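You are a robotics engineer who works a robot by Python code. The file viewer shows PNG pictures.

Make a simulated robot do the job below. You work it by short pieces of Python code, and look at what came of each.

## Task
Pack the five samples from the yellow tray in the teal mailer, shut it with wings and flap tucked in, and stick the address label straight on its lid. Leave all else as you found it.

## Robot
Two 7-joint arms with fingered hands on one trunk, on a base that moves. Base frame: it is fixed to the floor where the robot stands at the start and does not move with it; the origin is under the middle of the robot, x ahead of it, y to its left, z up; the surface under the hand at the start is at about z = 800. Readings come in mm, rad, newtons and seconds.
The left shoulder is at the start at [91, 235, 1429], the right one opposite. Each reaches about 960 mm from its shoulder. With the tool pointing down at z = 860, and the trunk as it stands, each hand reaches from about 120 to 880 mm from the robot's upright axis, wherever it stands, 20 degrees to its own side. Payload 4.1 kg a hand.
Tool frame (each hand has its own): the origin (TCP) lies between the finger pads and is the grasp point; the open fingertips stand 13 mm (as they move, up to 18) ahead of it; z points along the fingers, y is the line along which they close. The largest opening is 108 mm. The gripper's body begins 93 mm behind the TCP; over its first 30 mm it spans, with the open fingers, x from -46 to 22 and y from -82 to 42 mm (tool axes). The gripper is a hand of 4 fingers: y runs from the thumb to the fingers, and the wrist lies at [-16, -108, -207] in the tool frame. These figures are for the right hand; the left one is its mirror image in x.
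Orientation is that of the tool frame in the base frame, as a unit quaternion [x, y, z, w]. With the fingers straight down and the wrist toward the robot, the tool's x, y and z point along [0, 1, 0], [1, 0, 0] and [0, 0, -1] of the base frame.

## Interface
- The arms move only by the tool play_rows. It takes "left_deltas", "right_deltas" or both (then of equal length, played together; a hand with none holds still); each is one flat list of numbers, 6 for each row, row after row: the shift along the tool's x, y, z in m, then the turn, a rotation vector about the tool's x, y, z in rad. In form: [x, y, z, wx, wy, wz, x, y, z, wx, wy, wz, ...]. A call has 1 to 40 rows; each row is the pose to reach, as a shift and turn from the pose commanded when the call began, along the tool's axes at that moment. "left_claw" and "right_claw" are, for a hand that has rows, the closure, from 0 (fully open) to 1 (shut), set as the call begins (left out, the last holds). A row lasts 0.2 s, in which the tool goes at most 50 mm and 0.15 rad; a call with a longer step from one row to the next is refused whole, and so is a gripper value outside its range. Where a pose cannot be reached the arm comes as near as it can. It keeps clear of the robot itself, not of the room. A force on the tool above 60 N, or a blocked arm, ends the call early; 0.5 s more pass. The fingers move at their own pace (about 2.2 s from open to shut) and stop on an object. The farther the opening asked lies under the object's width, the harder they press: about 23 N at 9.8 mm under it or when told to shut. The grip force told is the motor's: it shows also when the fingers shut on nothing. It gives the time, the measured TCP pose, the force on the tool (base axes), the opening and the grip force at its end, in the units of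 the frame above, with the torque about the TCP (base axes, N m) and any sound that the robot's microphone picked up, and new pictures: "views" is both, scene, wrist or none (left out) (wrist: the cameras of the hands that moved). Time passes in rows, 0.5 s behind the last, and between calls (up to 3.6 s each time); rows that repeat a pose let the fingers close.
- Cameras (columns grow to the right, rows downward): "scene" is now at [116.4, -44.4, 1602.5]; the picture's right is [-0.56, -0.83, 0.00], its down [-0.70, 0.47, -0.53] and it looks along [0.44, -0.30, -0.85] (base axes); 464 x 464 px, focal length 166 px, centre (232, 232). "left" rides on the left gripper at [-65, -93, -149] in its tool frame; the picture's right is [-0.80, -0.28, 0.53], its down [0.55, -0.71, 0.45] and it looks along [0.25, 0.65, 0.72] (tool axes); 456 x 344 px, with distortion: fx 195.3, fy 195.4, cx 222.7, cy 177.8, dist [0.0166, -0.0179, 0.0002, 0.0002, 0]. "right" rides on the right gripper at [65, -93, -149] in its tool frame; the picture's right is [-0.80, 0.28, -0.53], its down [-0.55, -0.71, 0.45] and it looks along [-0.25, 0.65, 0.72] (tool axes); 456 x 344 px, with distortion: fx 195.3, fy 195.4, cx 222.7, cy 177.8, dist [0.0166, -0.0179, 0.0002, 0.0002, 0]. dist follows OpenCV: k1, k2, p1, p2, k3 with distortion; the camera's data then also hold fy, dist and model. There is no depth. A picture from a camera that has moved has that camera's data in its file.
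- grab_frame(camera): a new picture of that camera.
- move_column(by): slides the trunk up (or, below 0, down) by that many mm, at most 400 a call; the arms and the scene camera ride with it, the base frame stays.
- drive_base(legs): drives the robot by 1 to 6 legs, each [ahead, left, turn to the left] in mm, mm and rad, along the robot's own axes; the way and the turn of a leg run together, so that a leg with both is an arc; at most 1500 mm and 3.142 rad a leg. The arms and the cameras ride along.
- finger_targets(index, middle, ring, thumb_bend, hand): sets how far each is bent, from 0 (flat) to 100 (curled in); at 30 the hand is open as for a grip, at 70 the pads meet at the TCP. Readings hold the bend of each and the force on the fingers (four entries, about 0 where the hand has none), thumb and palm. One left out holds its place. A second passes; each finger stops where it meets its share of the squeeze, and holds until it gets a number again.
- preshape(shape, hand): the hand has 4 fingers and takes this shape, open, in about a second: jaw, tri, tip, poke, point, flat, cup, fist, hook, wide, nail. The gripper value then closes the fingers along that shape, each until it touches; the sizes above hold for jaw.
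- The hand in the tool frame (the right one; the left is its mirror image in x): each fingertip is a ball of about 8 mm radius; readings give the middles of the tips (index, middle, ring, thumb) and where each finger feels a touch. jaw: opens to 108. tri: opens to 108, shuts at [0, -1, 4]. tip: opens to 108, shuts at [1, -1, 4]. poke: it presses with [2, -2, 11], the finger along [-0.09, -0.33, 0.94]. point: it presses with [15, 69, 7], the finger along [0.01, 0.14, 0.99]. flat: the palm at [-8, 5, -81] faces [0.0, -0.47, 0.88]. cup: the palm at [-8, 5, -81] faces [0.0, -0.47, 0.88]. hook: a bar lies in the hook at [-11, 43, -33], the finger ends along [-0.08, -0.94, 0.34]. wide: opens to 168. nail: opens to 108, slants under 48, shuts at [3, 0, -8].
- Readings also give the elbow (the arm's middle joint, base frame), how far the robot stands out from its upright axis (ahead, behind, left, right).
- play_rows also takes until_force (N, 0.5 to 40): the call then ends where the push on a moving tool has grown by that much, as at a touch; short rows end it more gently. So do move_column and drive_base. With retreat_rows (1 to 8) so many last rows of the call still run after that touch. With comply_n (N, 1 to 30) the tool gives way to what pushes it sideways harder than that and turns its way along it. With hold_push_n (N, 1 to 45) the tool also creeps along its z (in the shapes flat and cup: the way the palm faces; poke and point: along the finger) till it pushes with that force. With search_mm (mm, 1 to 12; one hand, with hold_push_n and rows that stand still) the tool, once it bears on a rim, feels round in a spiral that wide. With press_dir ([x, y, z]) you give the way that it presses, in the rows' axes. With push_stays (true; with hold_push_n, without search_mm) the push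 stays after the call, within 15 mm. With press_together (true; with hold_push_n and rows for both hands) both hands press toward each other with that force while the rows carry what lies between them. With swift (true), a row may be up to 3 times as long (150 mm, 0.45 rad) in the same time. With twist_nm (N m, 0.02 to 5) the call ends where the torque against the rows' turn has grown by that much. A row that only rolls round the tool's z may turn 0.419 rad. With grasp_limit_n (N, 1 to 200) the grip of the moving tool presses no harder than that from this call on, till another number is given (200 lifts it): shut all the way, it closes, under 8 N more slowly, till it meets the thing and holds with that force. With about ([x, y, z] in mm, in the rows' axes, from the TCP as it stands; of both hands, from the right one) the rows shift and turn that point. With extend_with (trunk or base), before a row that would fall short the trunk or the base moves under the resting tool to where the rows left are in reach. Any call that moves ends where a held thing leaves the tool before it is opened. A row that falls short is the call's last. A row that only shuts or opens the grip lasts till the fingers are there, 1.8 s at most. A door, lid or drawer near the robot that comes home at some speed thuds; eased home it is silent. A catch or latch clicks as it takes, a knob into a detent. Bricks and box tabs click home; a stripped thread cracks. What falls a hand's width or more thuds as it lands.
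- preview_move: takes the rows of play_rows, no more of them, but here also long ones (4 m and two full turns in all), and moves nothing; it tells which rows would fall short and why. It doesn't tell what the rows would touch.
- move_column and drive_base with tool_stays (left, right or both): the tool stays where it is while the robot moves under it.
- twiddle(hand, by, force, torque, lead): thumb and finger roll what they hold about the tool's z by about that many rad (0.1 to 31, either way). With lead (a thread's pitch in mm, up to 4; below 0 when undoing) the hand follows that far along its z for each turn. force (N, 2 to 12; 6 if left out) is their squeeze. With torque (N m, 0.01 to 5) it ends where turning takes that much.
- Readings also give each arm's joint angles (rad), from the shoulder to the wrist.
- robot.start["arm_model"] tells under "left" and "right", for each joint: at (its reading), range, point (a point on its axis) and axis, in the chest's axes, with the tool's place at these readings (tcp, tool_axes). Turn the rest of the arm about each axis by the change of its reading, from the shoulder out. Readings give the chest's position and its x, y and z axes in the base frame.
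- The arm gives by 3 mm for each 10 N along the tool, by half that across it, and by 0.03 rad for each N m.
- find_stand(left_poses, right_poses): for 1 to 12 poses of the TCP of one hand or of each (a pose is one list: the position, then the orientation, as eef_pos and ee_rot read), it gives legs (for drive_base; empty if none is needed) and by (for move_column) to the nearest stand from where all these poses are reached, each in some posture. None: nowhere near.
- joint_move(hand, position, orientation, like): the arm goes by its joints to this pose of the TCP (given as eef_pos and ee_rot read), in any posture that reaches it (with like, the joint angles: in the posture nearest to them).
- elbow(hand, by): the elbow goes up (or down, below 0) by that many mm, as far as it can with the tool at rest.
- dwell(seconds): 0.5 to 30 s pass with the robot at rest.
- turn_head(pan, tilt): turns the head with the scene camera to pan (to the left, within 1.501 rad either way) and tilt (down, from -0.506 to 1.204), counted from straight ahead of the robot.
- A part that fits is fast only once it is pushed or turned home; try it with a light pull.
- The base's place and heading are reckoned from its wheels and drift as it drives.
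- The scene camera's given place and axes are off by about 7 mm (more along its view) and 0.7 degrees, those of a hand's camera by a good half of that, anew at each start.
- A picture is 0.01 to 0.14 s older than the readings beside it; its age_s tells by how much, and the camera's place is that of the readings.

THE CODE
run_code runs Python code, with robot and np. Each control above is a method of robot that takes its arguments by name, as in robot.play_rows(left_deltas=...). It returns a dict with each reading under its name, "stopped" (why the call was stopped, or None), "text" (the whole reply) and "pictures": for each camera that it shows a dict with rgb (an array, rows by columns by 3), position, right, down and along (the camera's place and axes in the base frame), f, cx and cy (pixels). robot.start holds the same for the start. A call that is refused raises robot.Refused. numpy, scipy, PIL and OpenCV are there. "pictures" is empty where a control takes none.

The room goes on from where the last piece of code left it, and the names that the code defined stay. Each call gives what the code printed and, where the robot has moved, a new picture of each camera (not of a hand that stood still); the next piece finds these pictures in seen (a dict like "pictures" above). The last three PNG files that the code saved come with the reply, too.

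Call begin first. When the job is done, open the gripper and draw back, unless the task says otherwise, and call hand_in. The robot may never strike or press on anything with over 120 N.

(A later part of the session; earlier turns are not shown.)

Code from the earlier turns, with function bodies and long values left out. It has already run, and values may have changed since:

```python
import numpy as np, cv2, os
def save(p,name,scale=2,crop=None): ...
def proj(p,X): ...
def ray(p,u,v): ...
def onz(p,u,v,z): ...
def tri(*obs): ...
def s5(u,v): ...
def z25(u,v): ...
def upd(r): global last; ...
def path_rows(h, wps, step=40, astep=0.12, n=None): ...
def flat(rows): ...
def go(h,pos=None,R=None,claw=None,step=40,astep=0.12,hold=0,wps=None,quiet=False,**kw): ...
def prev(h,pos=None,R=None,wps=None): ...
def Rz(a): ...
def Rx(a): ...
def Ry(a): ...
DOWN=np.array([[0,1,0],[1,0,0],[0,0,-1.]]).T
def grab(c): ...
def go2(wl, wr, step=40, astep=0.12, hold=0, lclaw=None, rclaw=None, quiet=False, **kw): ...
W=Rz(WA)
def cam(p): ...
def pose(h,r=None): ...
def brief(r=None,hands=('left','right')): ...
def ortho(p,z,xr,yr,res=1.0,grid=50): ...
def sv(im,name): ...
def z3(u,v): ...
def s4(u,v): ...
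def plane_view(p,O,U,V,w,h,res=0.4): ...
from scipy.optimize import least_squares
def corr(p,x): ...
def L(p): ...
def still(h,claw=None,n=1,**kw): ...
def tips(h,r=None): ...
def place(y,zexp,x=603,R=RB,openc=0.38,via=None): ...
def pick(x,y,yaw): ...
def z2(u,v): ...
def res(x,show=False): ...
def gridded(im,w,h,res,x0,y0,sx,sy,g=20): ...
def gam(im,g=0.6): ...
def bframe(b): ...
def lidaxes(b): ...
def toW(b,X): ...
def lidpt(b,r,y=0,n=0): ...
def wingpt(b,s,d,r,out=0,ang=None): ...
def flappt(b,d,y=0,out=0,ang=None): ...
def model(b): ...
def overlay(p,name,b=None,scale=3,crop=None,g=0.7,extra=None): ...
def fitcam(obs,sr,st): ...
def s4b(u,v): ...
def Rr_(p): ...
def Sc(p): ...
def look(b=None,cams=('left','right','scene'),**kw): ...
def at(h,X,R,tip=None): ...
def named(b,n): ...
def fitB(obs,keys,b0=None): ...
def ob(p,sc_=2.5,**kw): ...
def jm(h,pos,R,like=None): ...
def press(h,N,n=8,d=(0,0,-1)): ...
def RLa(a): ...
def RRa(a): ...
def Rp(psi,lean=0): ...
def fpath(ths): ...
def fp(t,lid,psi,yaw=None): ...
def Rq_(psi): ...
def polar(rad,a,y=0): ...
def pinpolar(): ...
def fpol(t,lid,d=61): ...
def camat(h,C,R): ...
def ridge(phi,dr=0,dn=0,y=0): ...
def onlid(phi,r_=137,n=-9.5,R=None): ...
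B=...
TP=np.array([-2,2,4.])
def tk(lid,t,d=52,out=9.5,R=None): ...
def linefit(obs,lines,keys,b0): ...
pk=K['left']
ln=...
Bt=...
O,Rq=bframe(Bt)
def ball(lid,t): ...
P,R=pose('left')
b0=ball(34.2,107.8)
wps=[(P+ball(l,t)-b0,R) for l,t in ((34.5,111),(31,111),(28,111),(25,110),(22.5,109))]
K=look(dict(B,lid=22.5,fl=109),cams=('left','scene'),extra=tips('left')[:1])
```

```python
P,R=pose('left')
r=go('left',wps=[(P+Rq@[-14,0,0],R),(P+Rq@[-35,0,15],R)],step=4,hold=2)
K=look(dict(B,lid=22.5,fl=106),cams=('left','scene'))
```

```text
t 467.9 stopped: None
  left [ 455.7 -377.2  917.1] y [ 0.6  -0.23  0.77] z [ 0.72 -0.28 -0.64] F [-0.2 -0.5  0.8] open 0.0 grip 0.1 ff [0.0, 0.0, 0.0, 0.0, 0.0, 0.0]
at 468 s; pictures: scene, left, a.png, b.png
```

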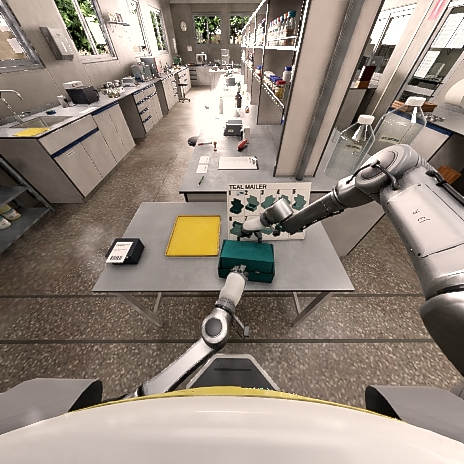

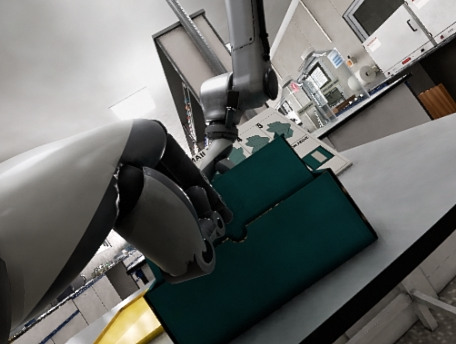

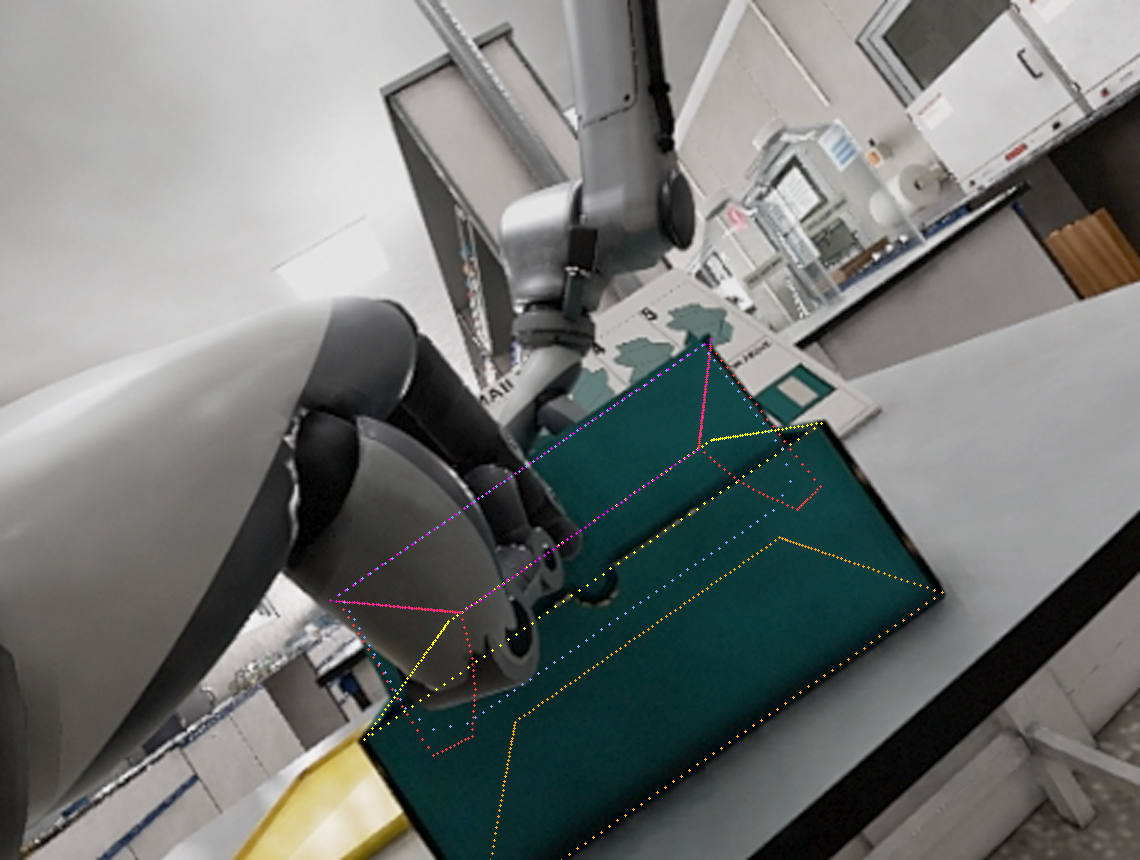

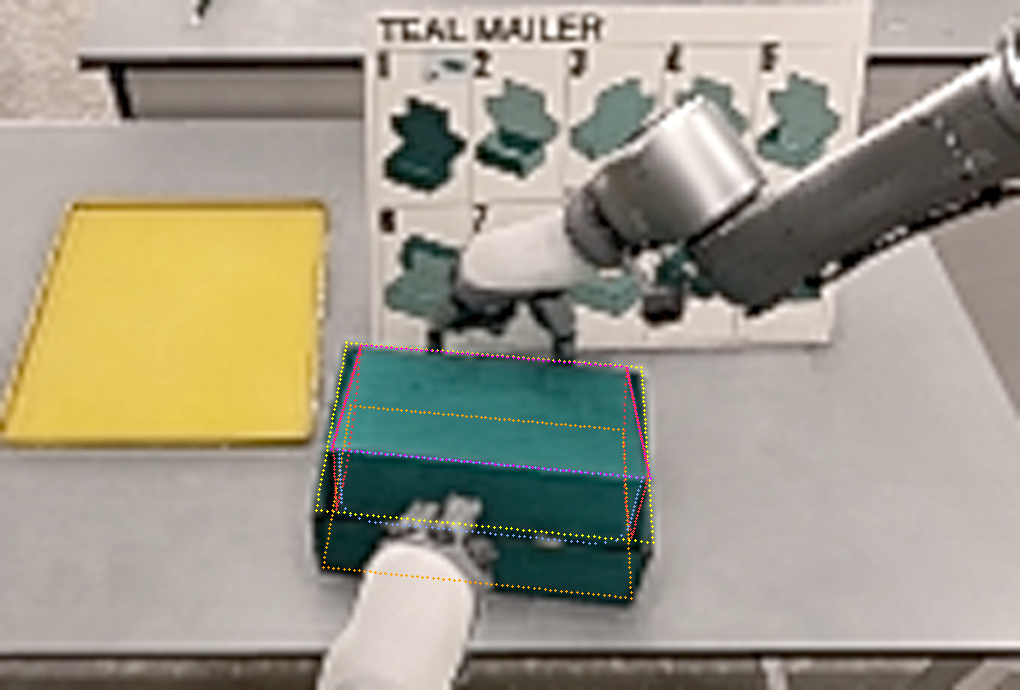

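```python
Rd=Rz(B['yaw']-15)@Ry(-15)@DOWN
def top(phi,n=-9.5,r_=128): return at('left',lidpt(dict(B,lid=phi),r_,0,n),Rd,TP)
P,R=pose('left')
wps=[(P+[-5,0,65],Rz(B['yaw']-15)@Ry(-35)@DOWN),top(23,-40),top(23,-16)]
path=[top(p) for p in (23,18,13,8,4,0,-3)]
q=prev('left',wps=wps+path)
if 'short' not in q['text']:
    r=go('left',wps=wps,step=20,hold=1)
    r=go('left',wps=path,step=3,until_force=9)
    print(r['text'][-300:]); print((tips('left')[0]-O)@Rq)
    K=look(dict(B,lid=0,fl=90))
```

```text
every row is in reach
left fingertips at the last pose, as now bent (base frame): [[314.0, -560.0, 891.0], [310.0, -538.0, 942.0], [318.0, -522.0, 950.0], [301.0, -551.0, 936.0]]
t 471.1 stopped: None
  left [ 526.7 -387.5  957.5] y [ 0.9  -0.34  0.26] z [ 0.24 -0.09 -0.97] F [-0.3  0.2 -0.6] open 0.0 grip 0.1 ff [0.1, 0.1, 0.0, 0.0, 0.0, 0.0]
t 476.4 stopped: None
  left [ 510.5 -384.9  896. ] y [ 0.9  -0.34  0.26] z [ 0.24 -0.09 -0.97] F [-0.5 -0.1  5.2] open 0.0 grip 0.0 ff [4.3, 0.0, 0.1, 0.1, 0.0, 0.0]
   left_touch [[-5.1, 4.0, 11.3], None, None, None]
0.698]
trunk travel left (down, up): [-821.0, 119.0]
robot x, y, heading: [-135.6, -305.9, -0.413]
stands out: [703.0, 289.0, 371.0, 413.0]
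chest position: [-128.9, -307.0, 1315.7]
chest axes: [[0.9181, -0.3964, -0.0035], [0.3964, 0.9181, 0.0005], [0.003, -0.0018, 1.0]]
head pan, tilt: [0.002, 0.85]
[-132.644    1.456    4.373]
at 476 s; pictures: scene, left, a.png, b.png, c.png
```

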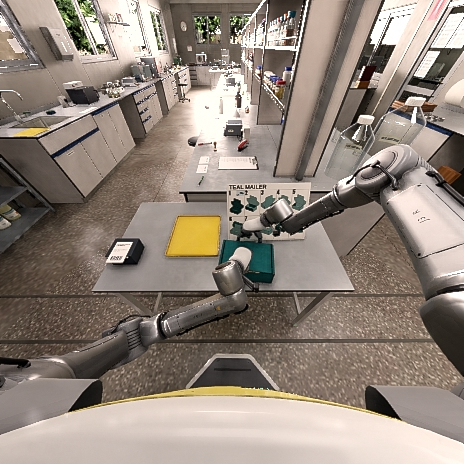

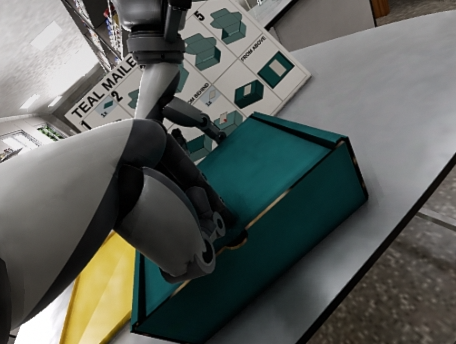

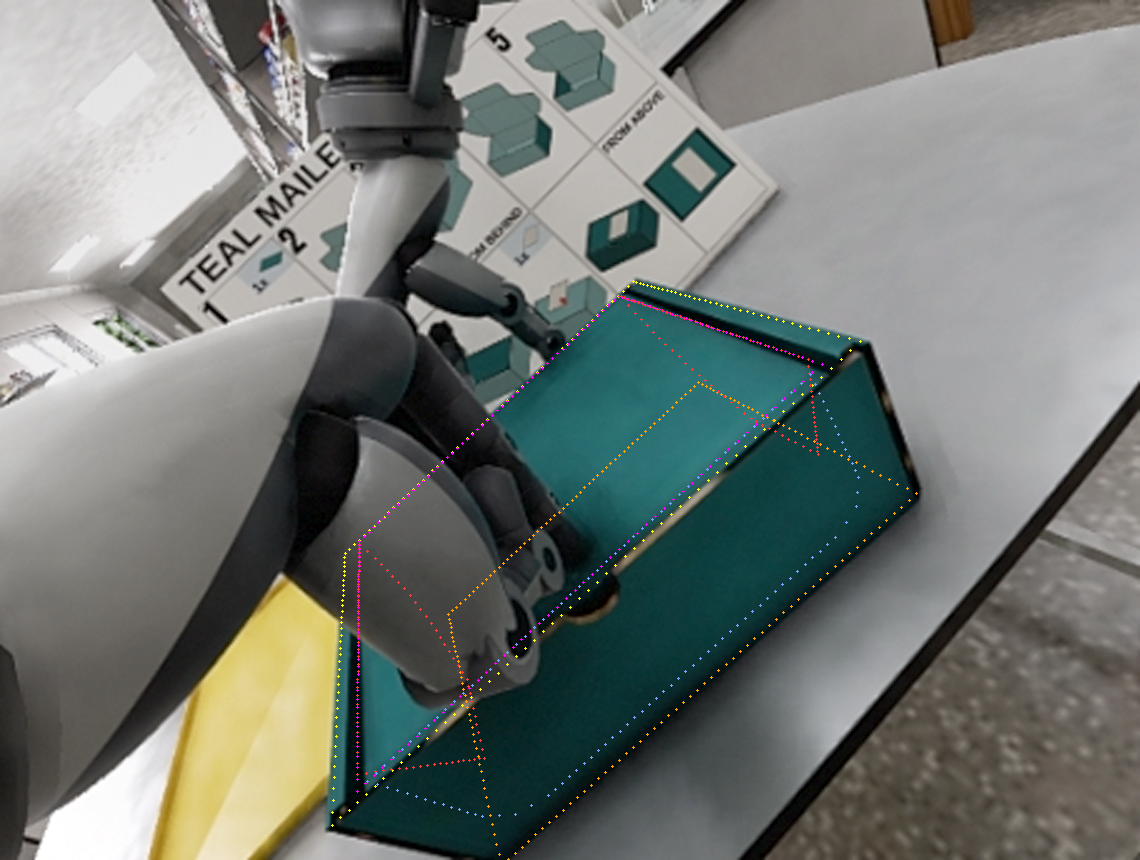

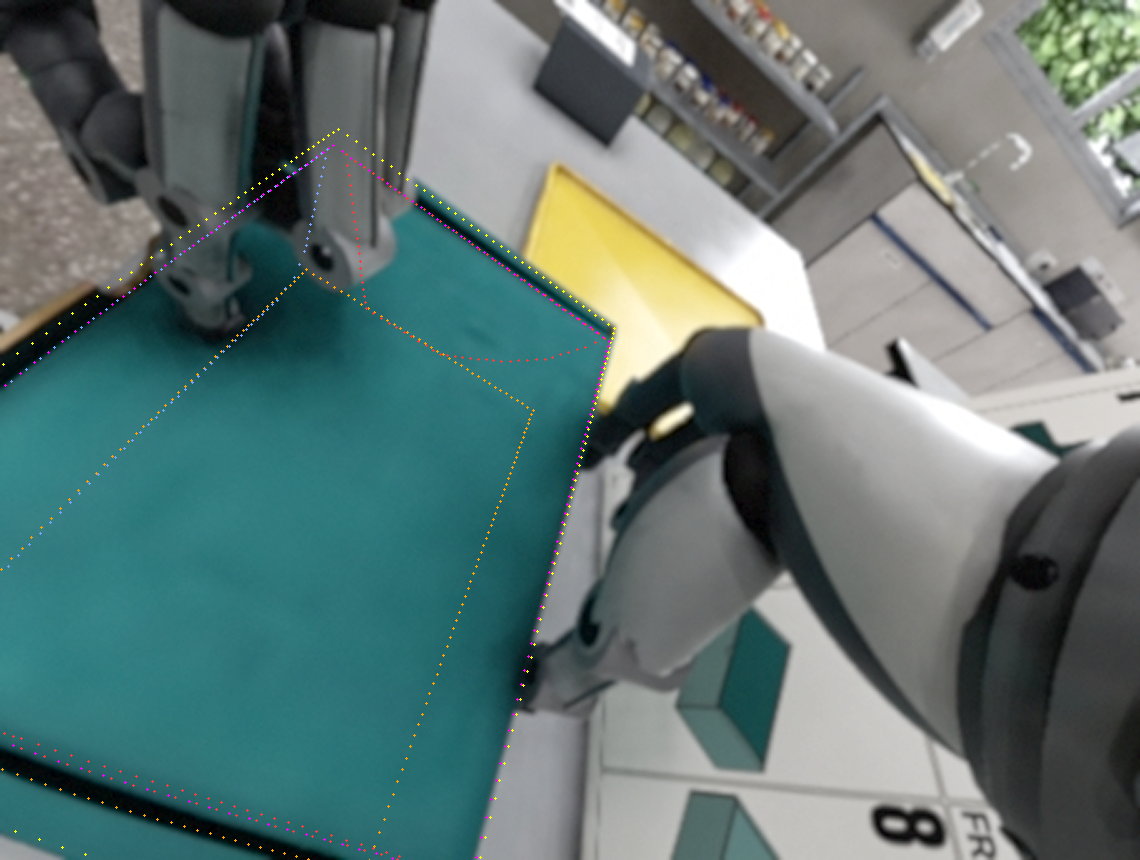

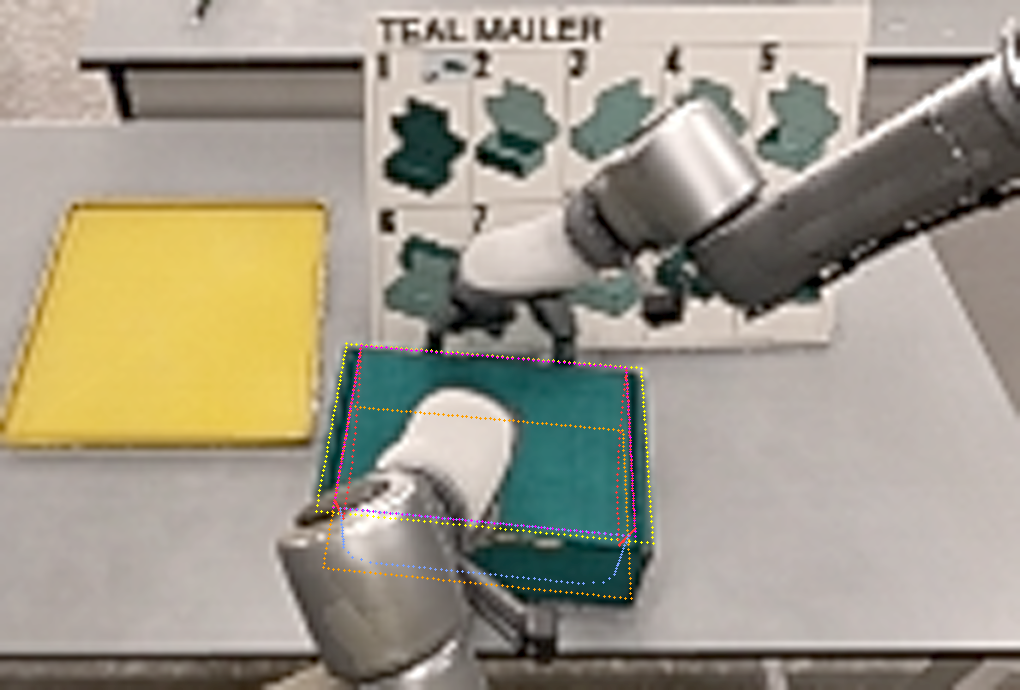

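```python
r=upd(robot.dwell(seconds=1.0)); brief()
P,R=pose('left')
r=go('left',wps=[(P+[0,0,12],R),(P+[0,10,50],R)],step=5)
r=go('left',wps=[([520,-260,980],Rz(-22)@Ry(-10)@Rx(-25)@DOWN),([560,-170,930],Rz(-25)@Rx(-50)@DOWN)],step=25,hold=2)
print(W.T@np.array(r['left_elbow']))
B.update(lid=0,fl=90,wl=90,wr=90)
K=look(B,cams=('left','right'))
save(gam(K['left']['rgb'],0.65),'c.png',5,(220,110,420,300))
```

```text
t 477.4 stopped: None
  left [ 511.  -385.7  895.8] y [ 0.9  -0.34  0.26] z [ 0.24 -0.09 -0.97] F [-2.7 -0.2  6. ] open 0.0 grip 0.1 ff [6.1, 0.0, 0.0, 0.0, 0.0, 0.0]
  right [ 647.7 -404.7  875.3] y [ 0.17  0.99 -0.  ] z [-0. -0. -1.] F [ 1.   1.  -0.5] open 87.5 grip 0.0 ff [0.4, 0.0, 0.0, 0.1, 0.1, 0.0]
   left_touch [[-4.9, 4.1, 11.6], None, None, None]
   right_touch [[11.1, 51.4, -14.6], None, None, None]
t 480.1 stopped: None
  left [ 511.4 -374.5  943.5] y [ 0.91 -0.34  0.26] z [ 0.24 -0.09 -0.97] F [-0.  -0.4 -0.6] open 0.0 grip 0.0 ff [0.1, 0.0, 0.0, 0.0, 0.0, 0.0]
t 483.3 stopped: None
  left [ 561.3 -169.4  929.5] y [ 0.91 -0.43  0.  ] z [-0.32 -0.69 -0.64] F [-0.1 -0.8  0.1] open 0.0 grip 0.2 ff [0.0, 0.0, 0.0, 0.0, 0.0, 0.0]
[ 218.698  173.963 1078.8  ]
at 483 s; pictures: scene, left, a.png, b.png, c.png
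```

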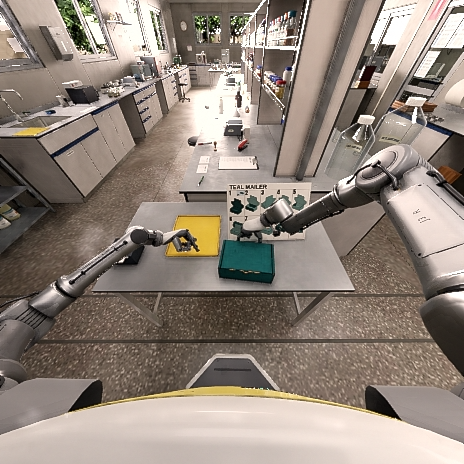

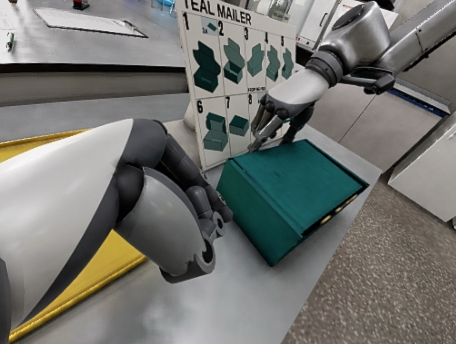

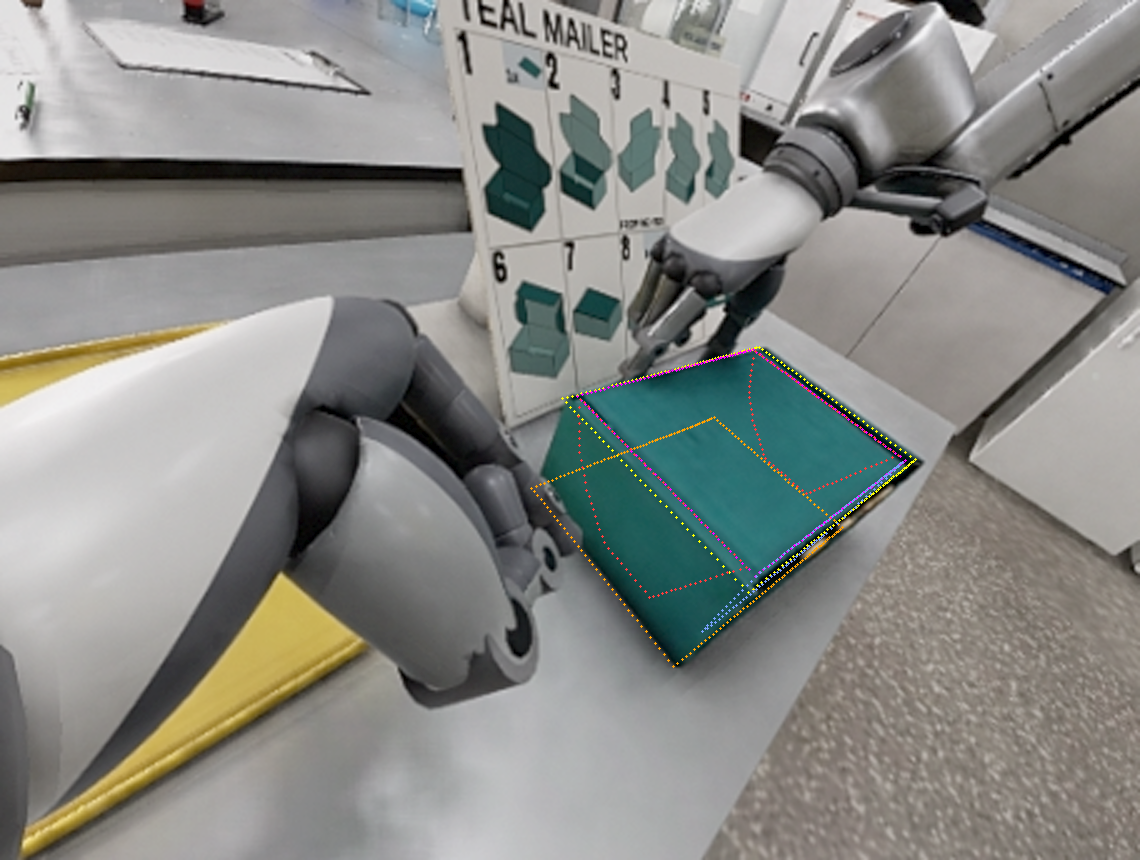

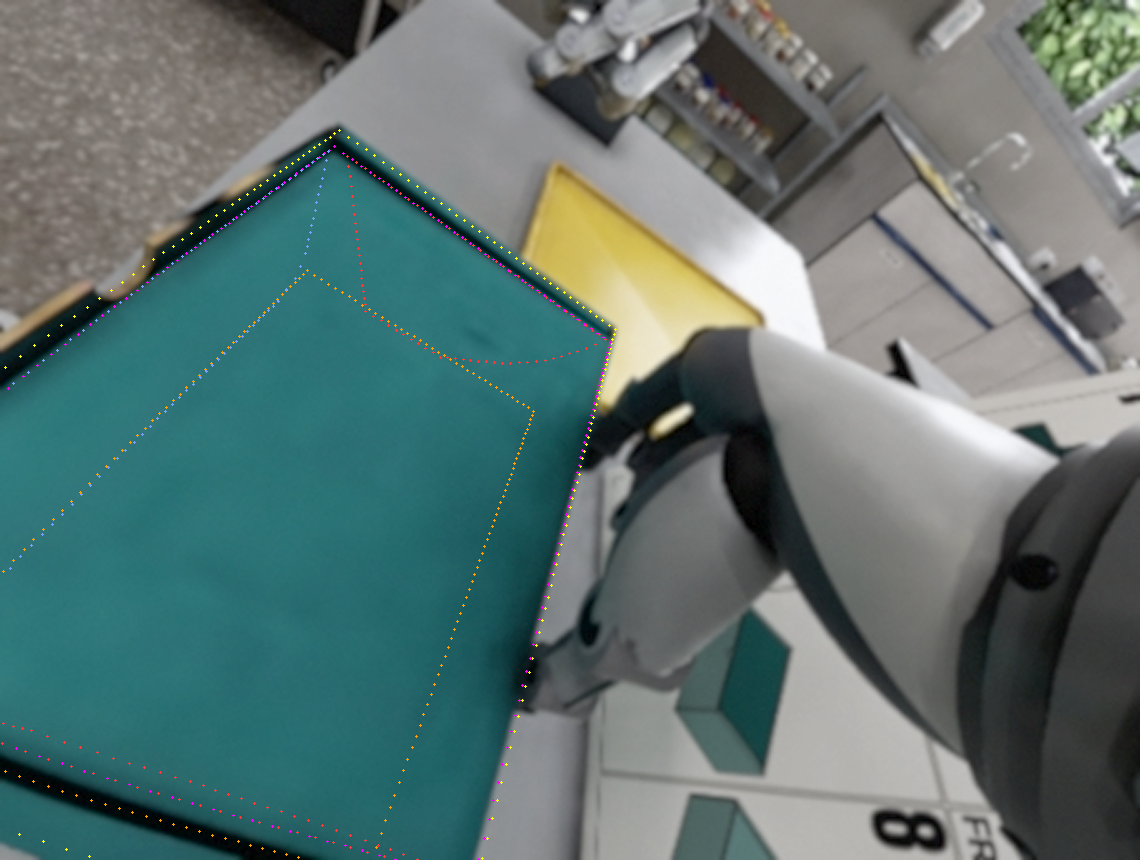

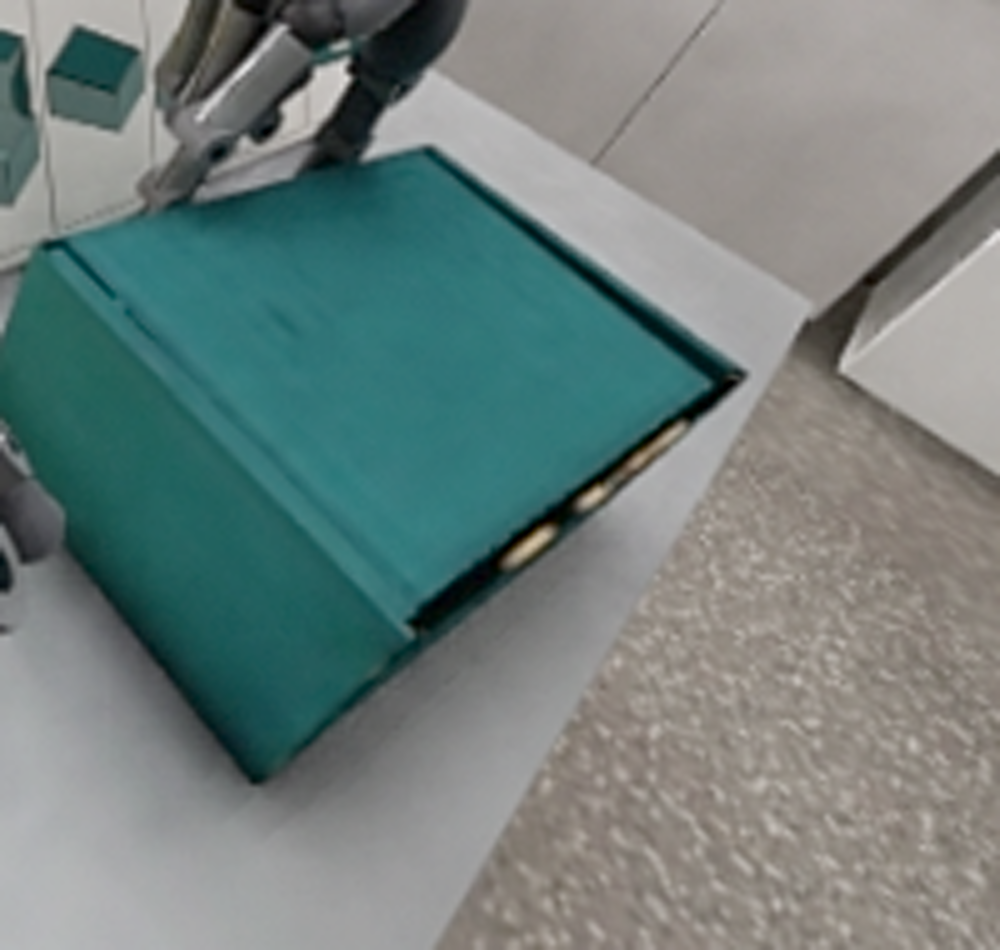

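```python
import inspect
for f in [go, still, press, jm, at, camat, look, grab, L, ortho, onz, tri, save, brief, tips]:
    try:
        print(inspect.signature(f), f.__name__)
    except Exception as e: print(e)
brief()
print(pose('right'), pose('left'))
print(tips('right'))
```

```text
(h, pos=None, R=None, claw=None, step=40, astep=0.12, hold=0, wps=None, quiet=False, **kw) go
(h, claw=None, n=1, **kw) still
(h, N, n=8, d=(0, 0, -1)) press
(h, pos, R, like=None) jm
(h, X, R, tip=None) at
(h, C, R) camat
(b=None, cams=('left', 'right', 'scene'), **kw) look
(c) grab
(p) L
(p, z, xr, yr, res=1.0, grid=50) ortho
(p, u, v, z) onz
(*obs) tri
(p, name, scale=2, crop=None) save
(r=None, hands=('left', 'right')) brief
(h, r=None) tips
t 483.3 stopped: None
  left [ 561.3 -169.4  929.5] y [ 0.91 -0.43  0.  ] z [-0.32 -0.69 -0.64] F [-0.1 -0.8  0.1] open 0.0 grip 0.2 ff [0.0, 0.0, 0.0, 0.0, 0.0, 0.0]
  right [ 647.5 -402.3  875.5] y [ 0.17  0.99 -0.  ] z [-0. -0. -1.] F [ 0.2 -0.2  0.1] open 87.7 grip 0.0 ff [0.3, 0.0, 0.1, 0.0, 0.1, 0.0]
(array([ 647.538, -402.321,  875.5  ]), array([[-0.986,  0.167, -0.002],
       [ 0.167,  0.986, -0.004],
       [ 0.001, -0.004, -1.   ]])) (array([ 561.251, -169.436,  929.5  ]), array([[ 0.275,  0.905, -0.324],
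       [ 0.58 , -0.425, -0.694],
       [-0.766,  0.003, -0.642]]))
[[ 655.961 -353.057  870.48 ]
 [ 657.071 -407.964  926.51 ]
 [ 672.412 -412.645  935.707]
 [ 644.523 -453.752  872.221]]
at 483 s; pictures: none, as the robot has not moved
```

```python
p,R=pose('right')
go('right',wps=[(p+[12,0,3],R),(p+[14,0,60],R),(p+[-20,0,140],R)],step=25)
pp=look(B)
```

```text
t 485.5 stopped: None
  right [ 627.2 -405.  1016.5] y [ 0.16  0.99 -0.  ] z [ 0. -0. -1.] F [ 0.4 -0.8  0.8] open 87.7 grip 0.0 ff [0.0, 0.0, 0.0, 0.0, 0.0, 0.0]
at 485 s; pictures: scene, right, a.png, b.png, c.png
```

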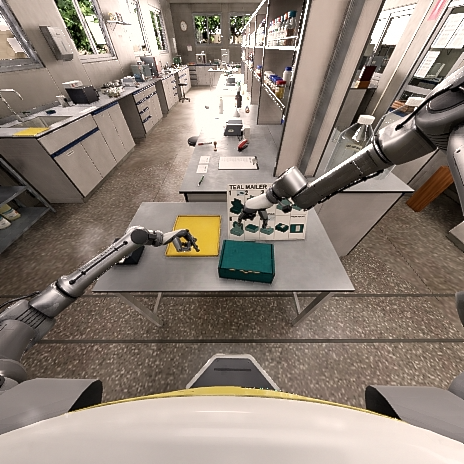

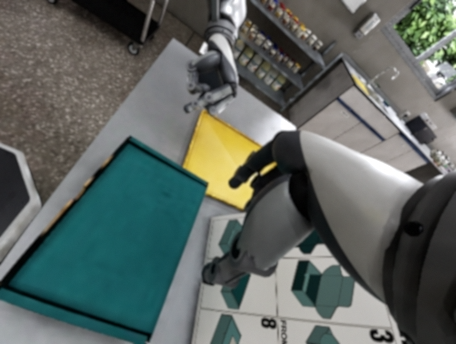

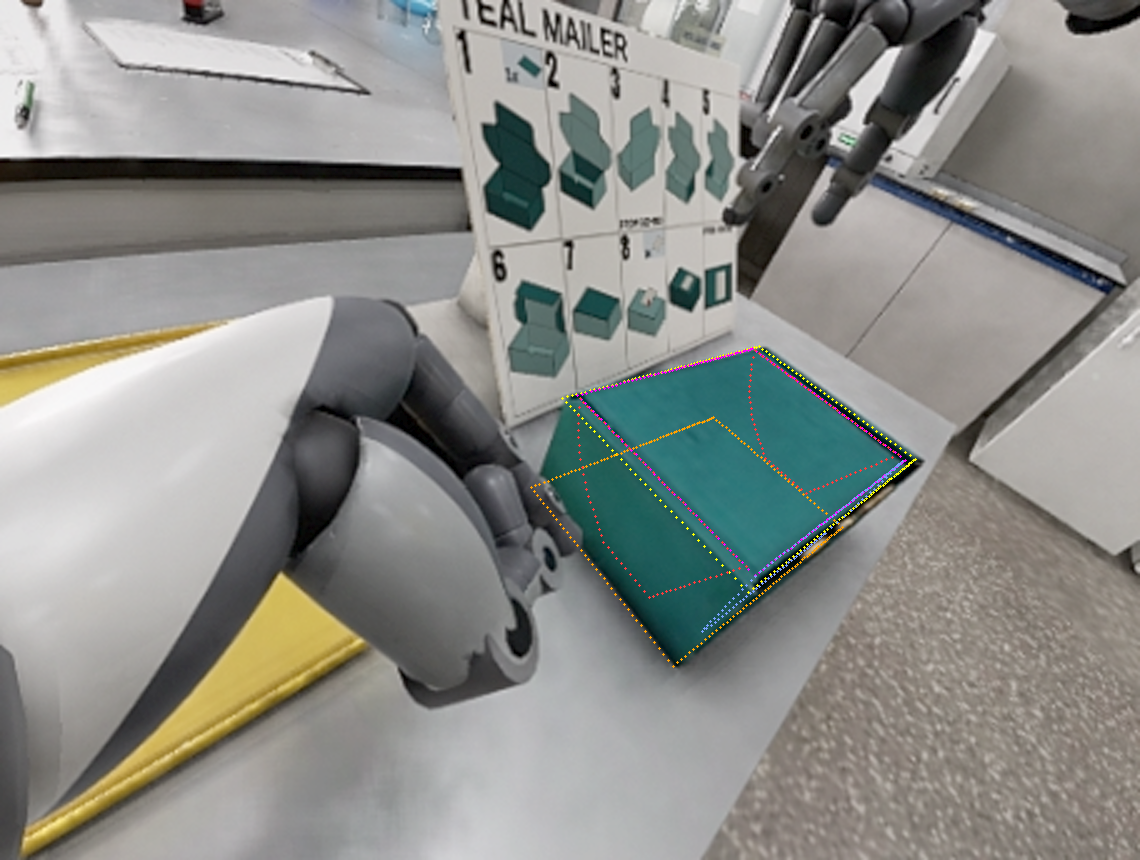

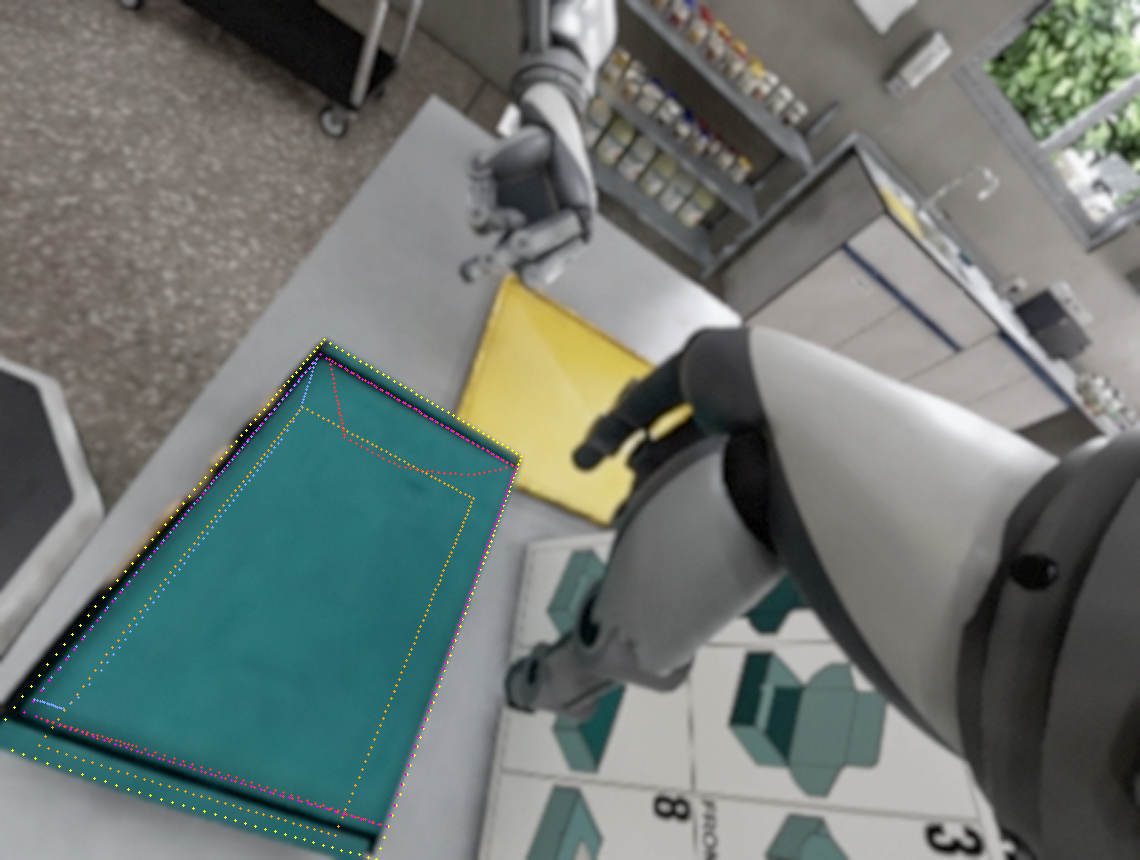

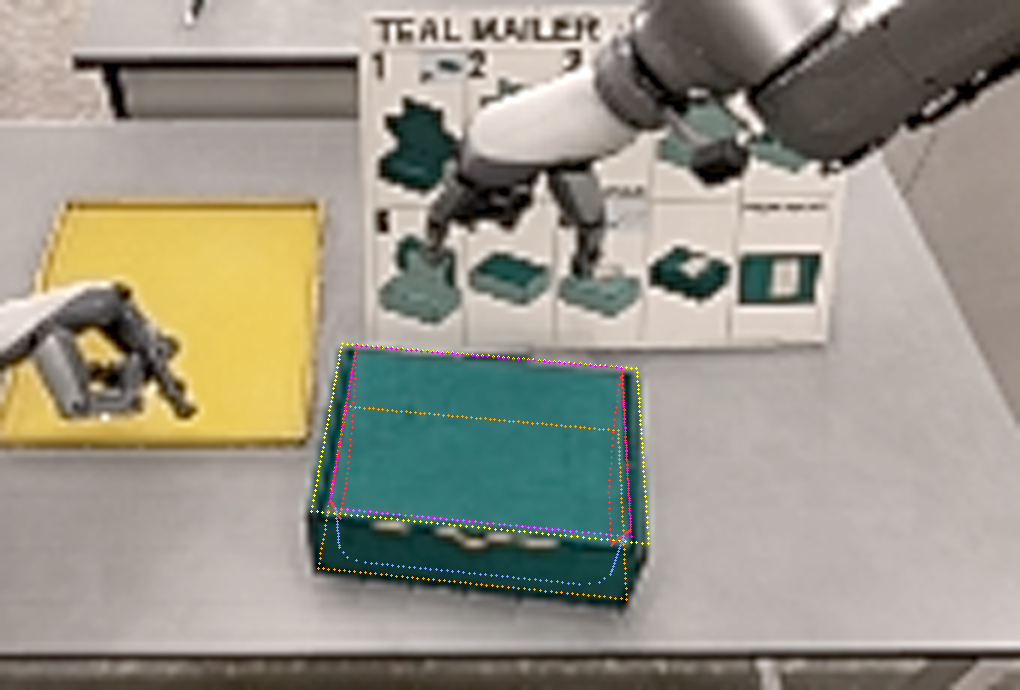

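```python
p,R=pose('right')
go('right',[520,-600,1120],Rz(50)@DOWN)
p,R=pose('left')
go('left',wps=[(p+[-20,0,90],R),([520,60,1080],Rz(-10)@Rx(-20)@DOWN),([560,270,1040],Rz(0)@DOWN)])
pl=L(grab('left')); ps=Sc(grab('scene'))
save(pl,'a.png',2.5); save(ps,'b.png',6,crop=(80,190,220,300))
```

```text
t 487.4 stopped: None
  right [ 522.  -603.1 1118.7] y [ 0.64  0.77 -0.  ] z [-0.  0. -1.] F [ 0.4  0.1 -0.2] open 87.7 grip 0.0 ff [0.0, 0.0, 0.1, 0.0, 0.1, 0.0]
t 491.1 stopped: None
  left [ 561.   269.9 1039.7] y [ 1. -0.  0.] z [ 0.   -0.01 -1.  ] F [ 0.   0.  -0.3] open 0.0 grip 0.1 ff [0.0, 0.1, 0.0, 0.0, 0.0, 0.0]
at 491 s; pictures: scene, right, left, a.png, b.png
```

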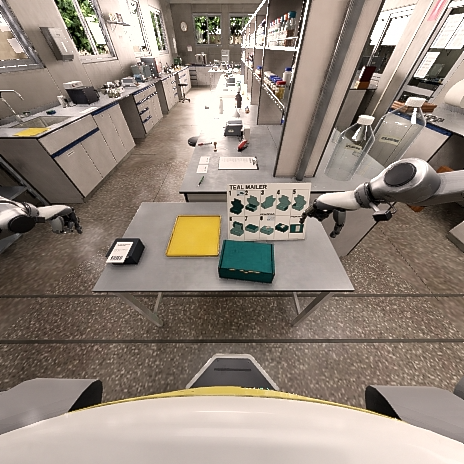

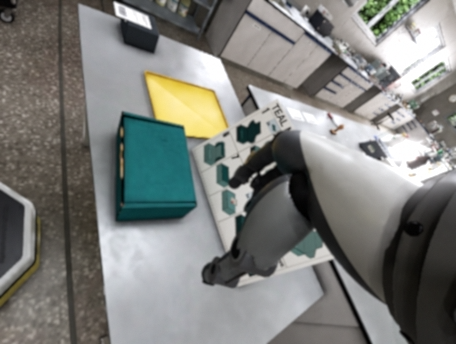

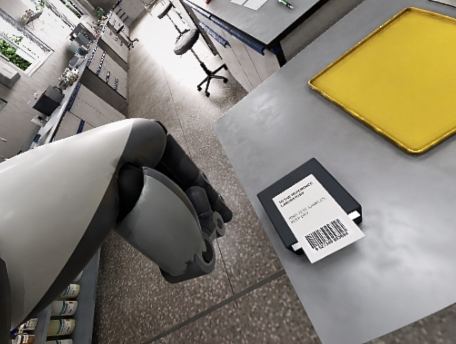

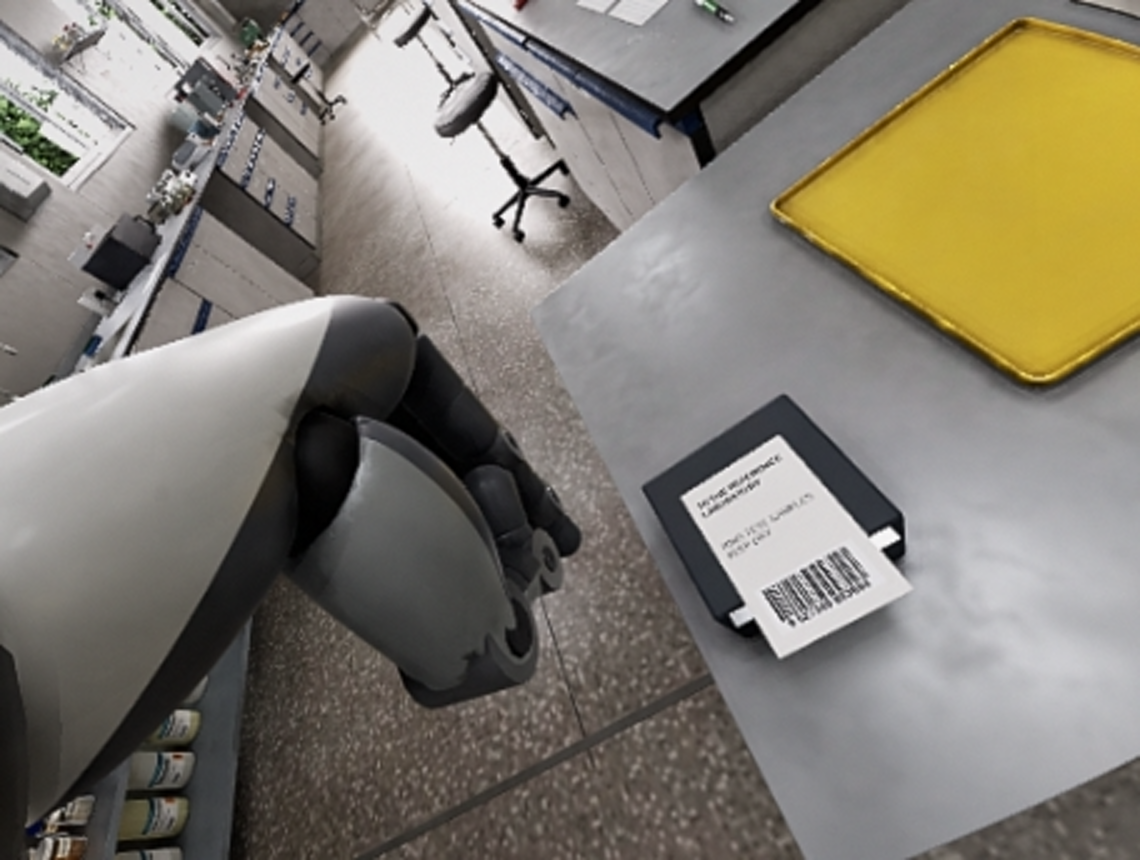

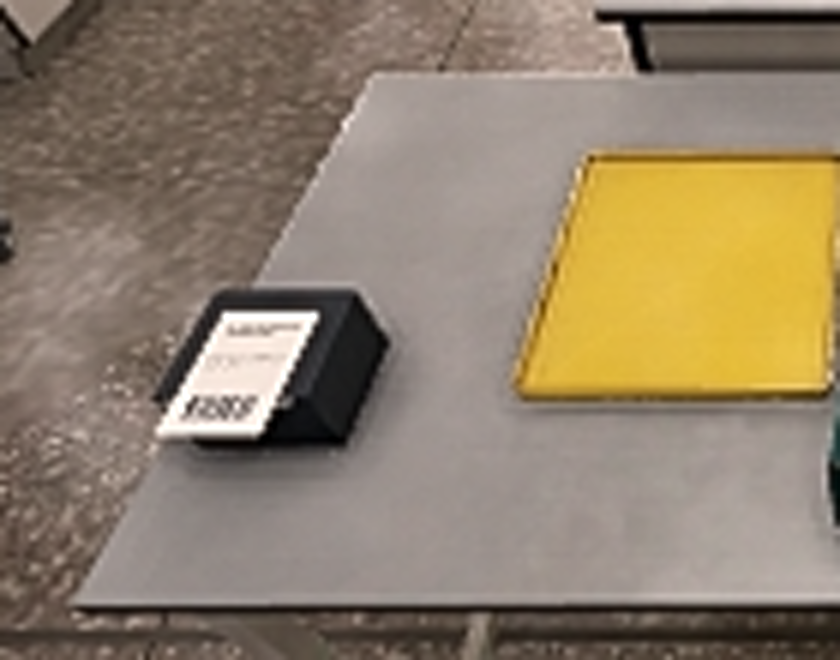

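```python
D1=pl
R2=Rz(-5)@Ry(-40)@DOWN
T2=camat('left',[340,240,950],R2); print(T2)
print(prev('left',wps=[([480,300,1040],Ry(-20)@DOWN),(T2[0] if isinstance(T2,tuple) else T2,R2)]))
```

```text
(array([512.047, 290.196, 895.639]), array([[ 0.087,  0.763,  0.64 ],
       [ 0.996, -0.067, -0.056],
       [ 0.   ,  0.643, -0.766]]))
every row is in reach
left fingertips at the last pose, as now bent (base frame): [[587.0, 59.0, 893.0], [559.0, 89.0, 932.0], [560.0, 108.0, 937.0], [556.0, 73.0, 927.0]]
{'stopped': None, 'text': 'every row is in reach\nleft fingertips at the last pose, as now bent (base frame): [[587.0, 59.0, 893.0], [559.0, 89.0, 932.0], [560.0, 108.0, 937.0], [556.0, 73.0, 927.0]]', 'every row is in reach': '', 'left fingertips at the last pose, as now bent (base frame)': [[587.0, 59.0, 893.0], [559.0, 89.0, 932.0], [560.0, 108.0, 937.0], [556.0, 73.0, 927.0]], 'pictures': {}}
at 491 s; pictures: scene
```

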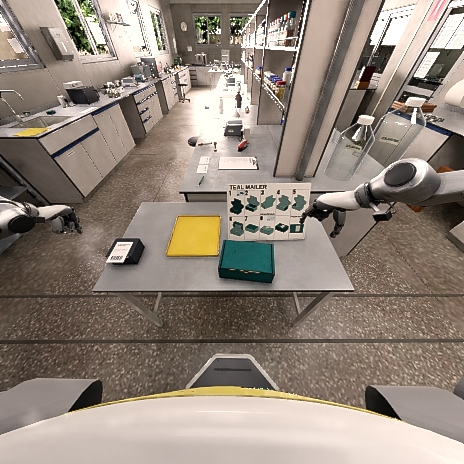

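```python
def zs(u,v): return (80+(u+0.5)/6-0.5,190+(v+0.5)/6-0.5)
c1=dict(FL=(682,497),FR=(779,434),NR=(911,590),NL=(781,658))
c2=dict(FL=(227,312),FR=(320,311),NR=(262,440),NL=(157,438))
for k in c1:
    print(k,tri((D1,*z25(*c1[k])),(ps,*zs(*c2[k]))))
```

```text
FL (array([635.276, 238.353, 878.918]), [1.3, 1.3])
FR (array([638.707, 164.09 , 877.055]), [1.2, 1.2])
NR (array([524.723, 163.354, 869.361]), [1.4, 1.4])
NL (array([521.752, 237.288, 875.549]), [1.4, 1.4])
at 491 s; pictures: none, as the robot has not moved
```

```python
R2=Rz(-10)@Ry(-40)@DOWN
go('left',wps=[([500,320,1020],Ry(-20)@DOWN),([520,320,900],R2)],hold=1)
D2=L(grab('left')); save(D2,'a.png',2.5)
```

```text
t 493.1 stopped: None
  left [518.8 320.9 900. ] y [ 0.75 -0.14  0.64] z [ 0.63 -0.11 -0.77] F [-1.2  1.5  0.6] open 0.0 grip 0.0 ff [0.0, 0.0, 0.0, 0.0, 0.1, 0.1]
at 493 s; pictures: scene, left, a.png
```

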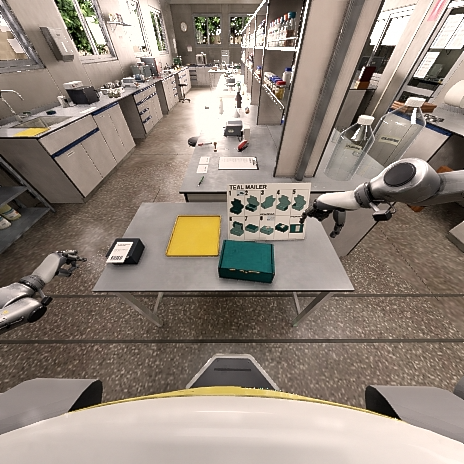

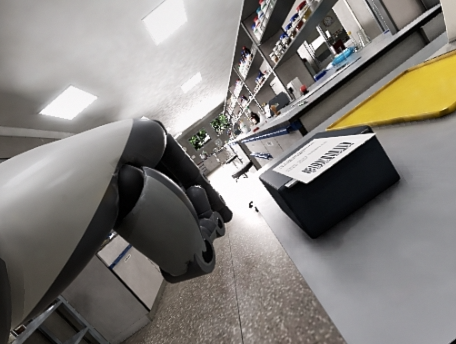

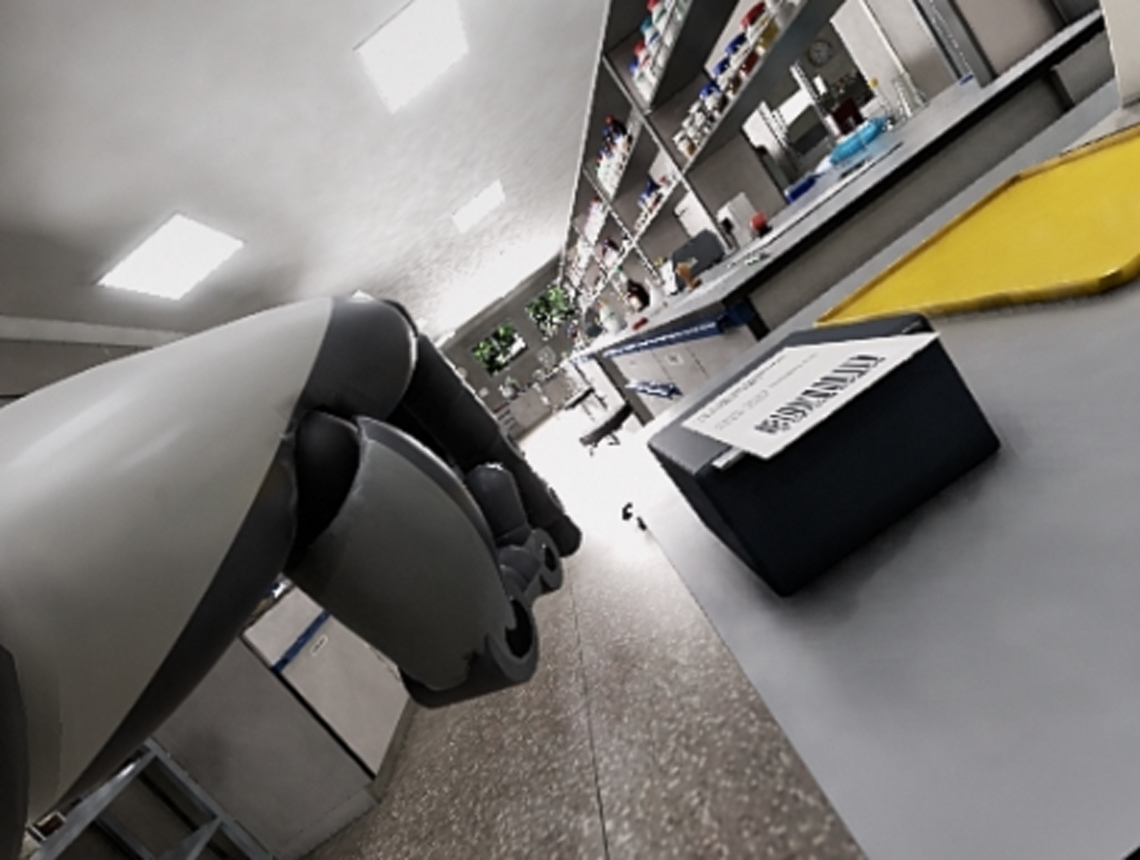

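```python
c3=dict(FL=(682,424),FR=(786,347),NR=(939,334),NL=(766,459))
LB={}
for k in c1:
    LB[k],e=tri((D1,*z25(*c1[k])),(D2,*z25(*c3[k]))); print(k,LB[k],e)
print('disp top NL',tri((D1,*z25(714,617)),(D2,*z25(694,475))))
print('disp top FL',tri((D1,*z25(641,488)),(D2,*z25(648,443))))
print('disp top FR',tri((D1,*z25(784,393)),(D2,*z25(776,331))))
print('disp top NR',tri((D1,*z25(903,514)),(D2,*z25(921,313))))
print('bottom NL',onz(D2,*z25(785,597),800),'bottom NR',onz(D2,*z25(1001,447),800))
print('strip L',tri((D1,*z25(736,625)),(D2,*z25(714,465))))
save(D2,'a.png',7,crop=(250,110,410,250)); save(D1,'b.png',7,crop=(245,145,385,275))
```

```text
FL [635.186 238.871 876.448] [0.0, 0.0]
FR [637.681 164.379 876.485] [0.0, 0.0]
NR [524.704 163.754 876.604] [0.1, 0.1]
NL [523.083 237.319 876.288] [0.8, 0.8]
disp top NL (array([557.414, 258.665, 874.876]), [0.2, 0.2])
disp top FL (array([660.3  , 260.794, 873.302]), [1.1, 1.1])
disp top FR (array([660.355, 150.254, 882.04 ]), [4.4, 4.4])
disp top NR (array([559.38 , 142.038, 874.088]), [0.5, 0.5])
bottom NL [561.08  257.319 800.   ] bottom NR [562.889 140.248 800.   ]
strip L (array([547.699, 249.924, 876.707]), [0.9, 0.9])
at 493 s; pictures: a.png, b.png
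```

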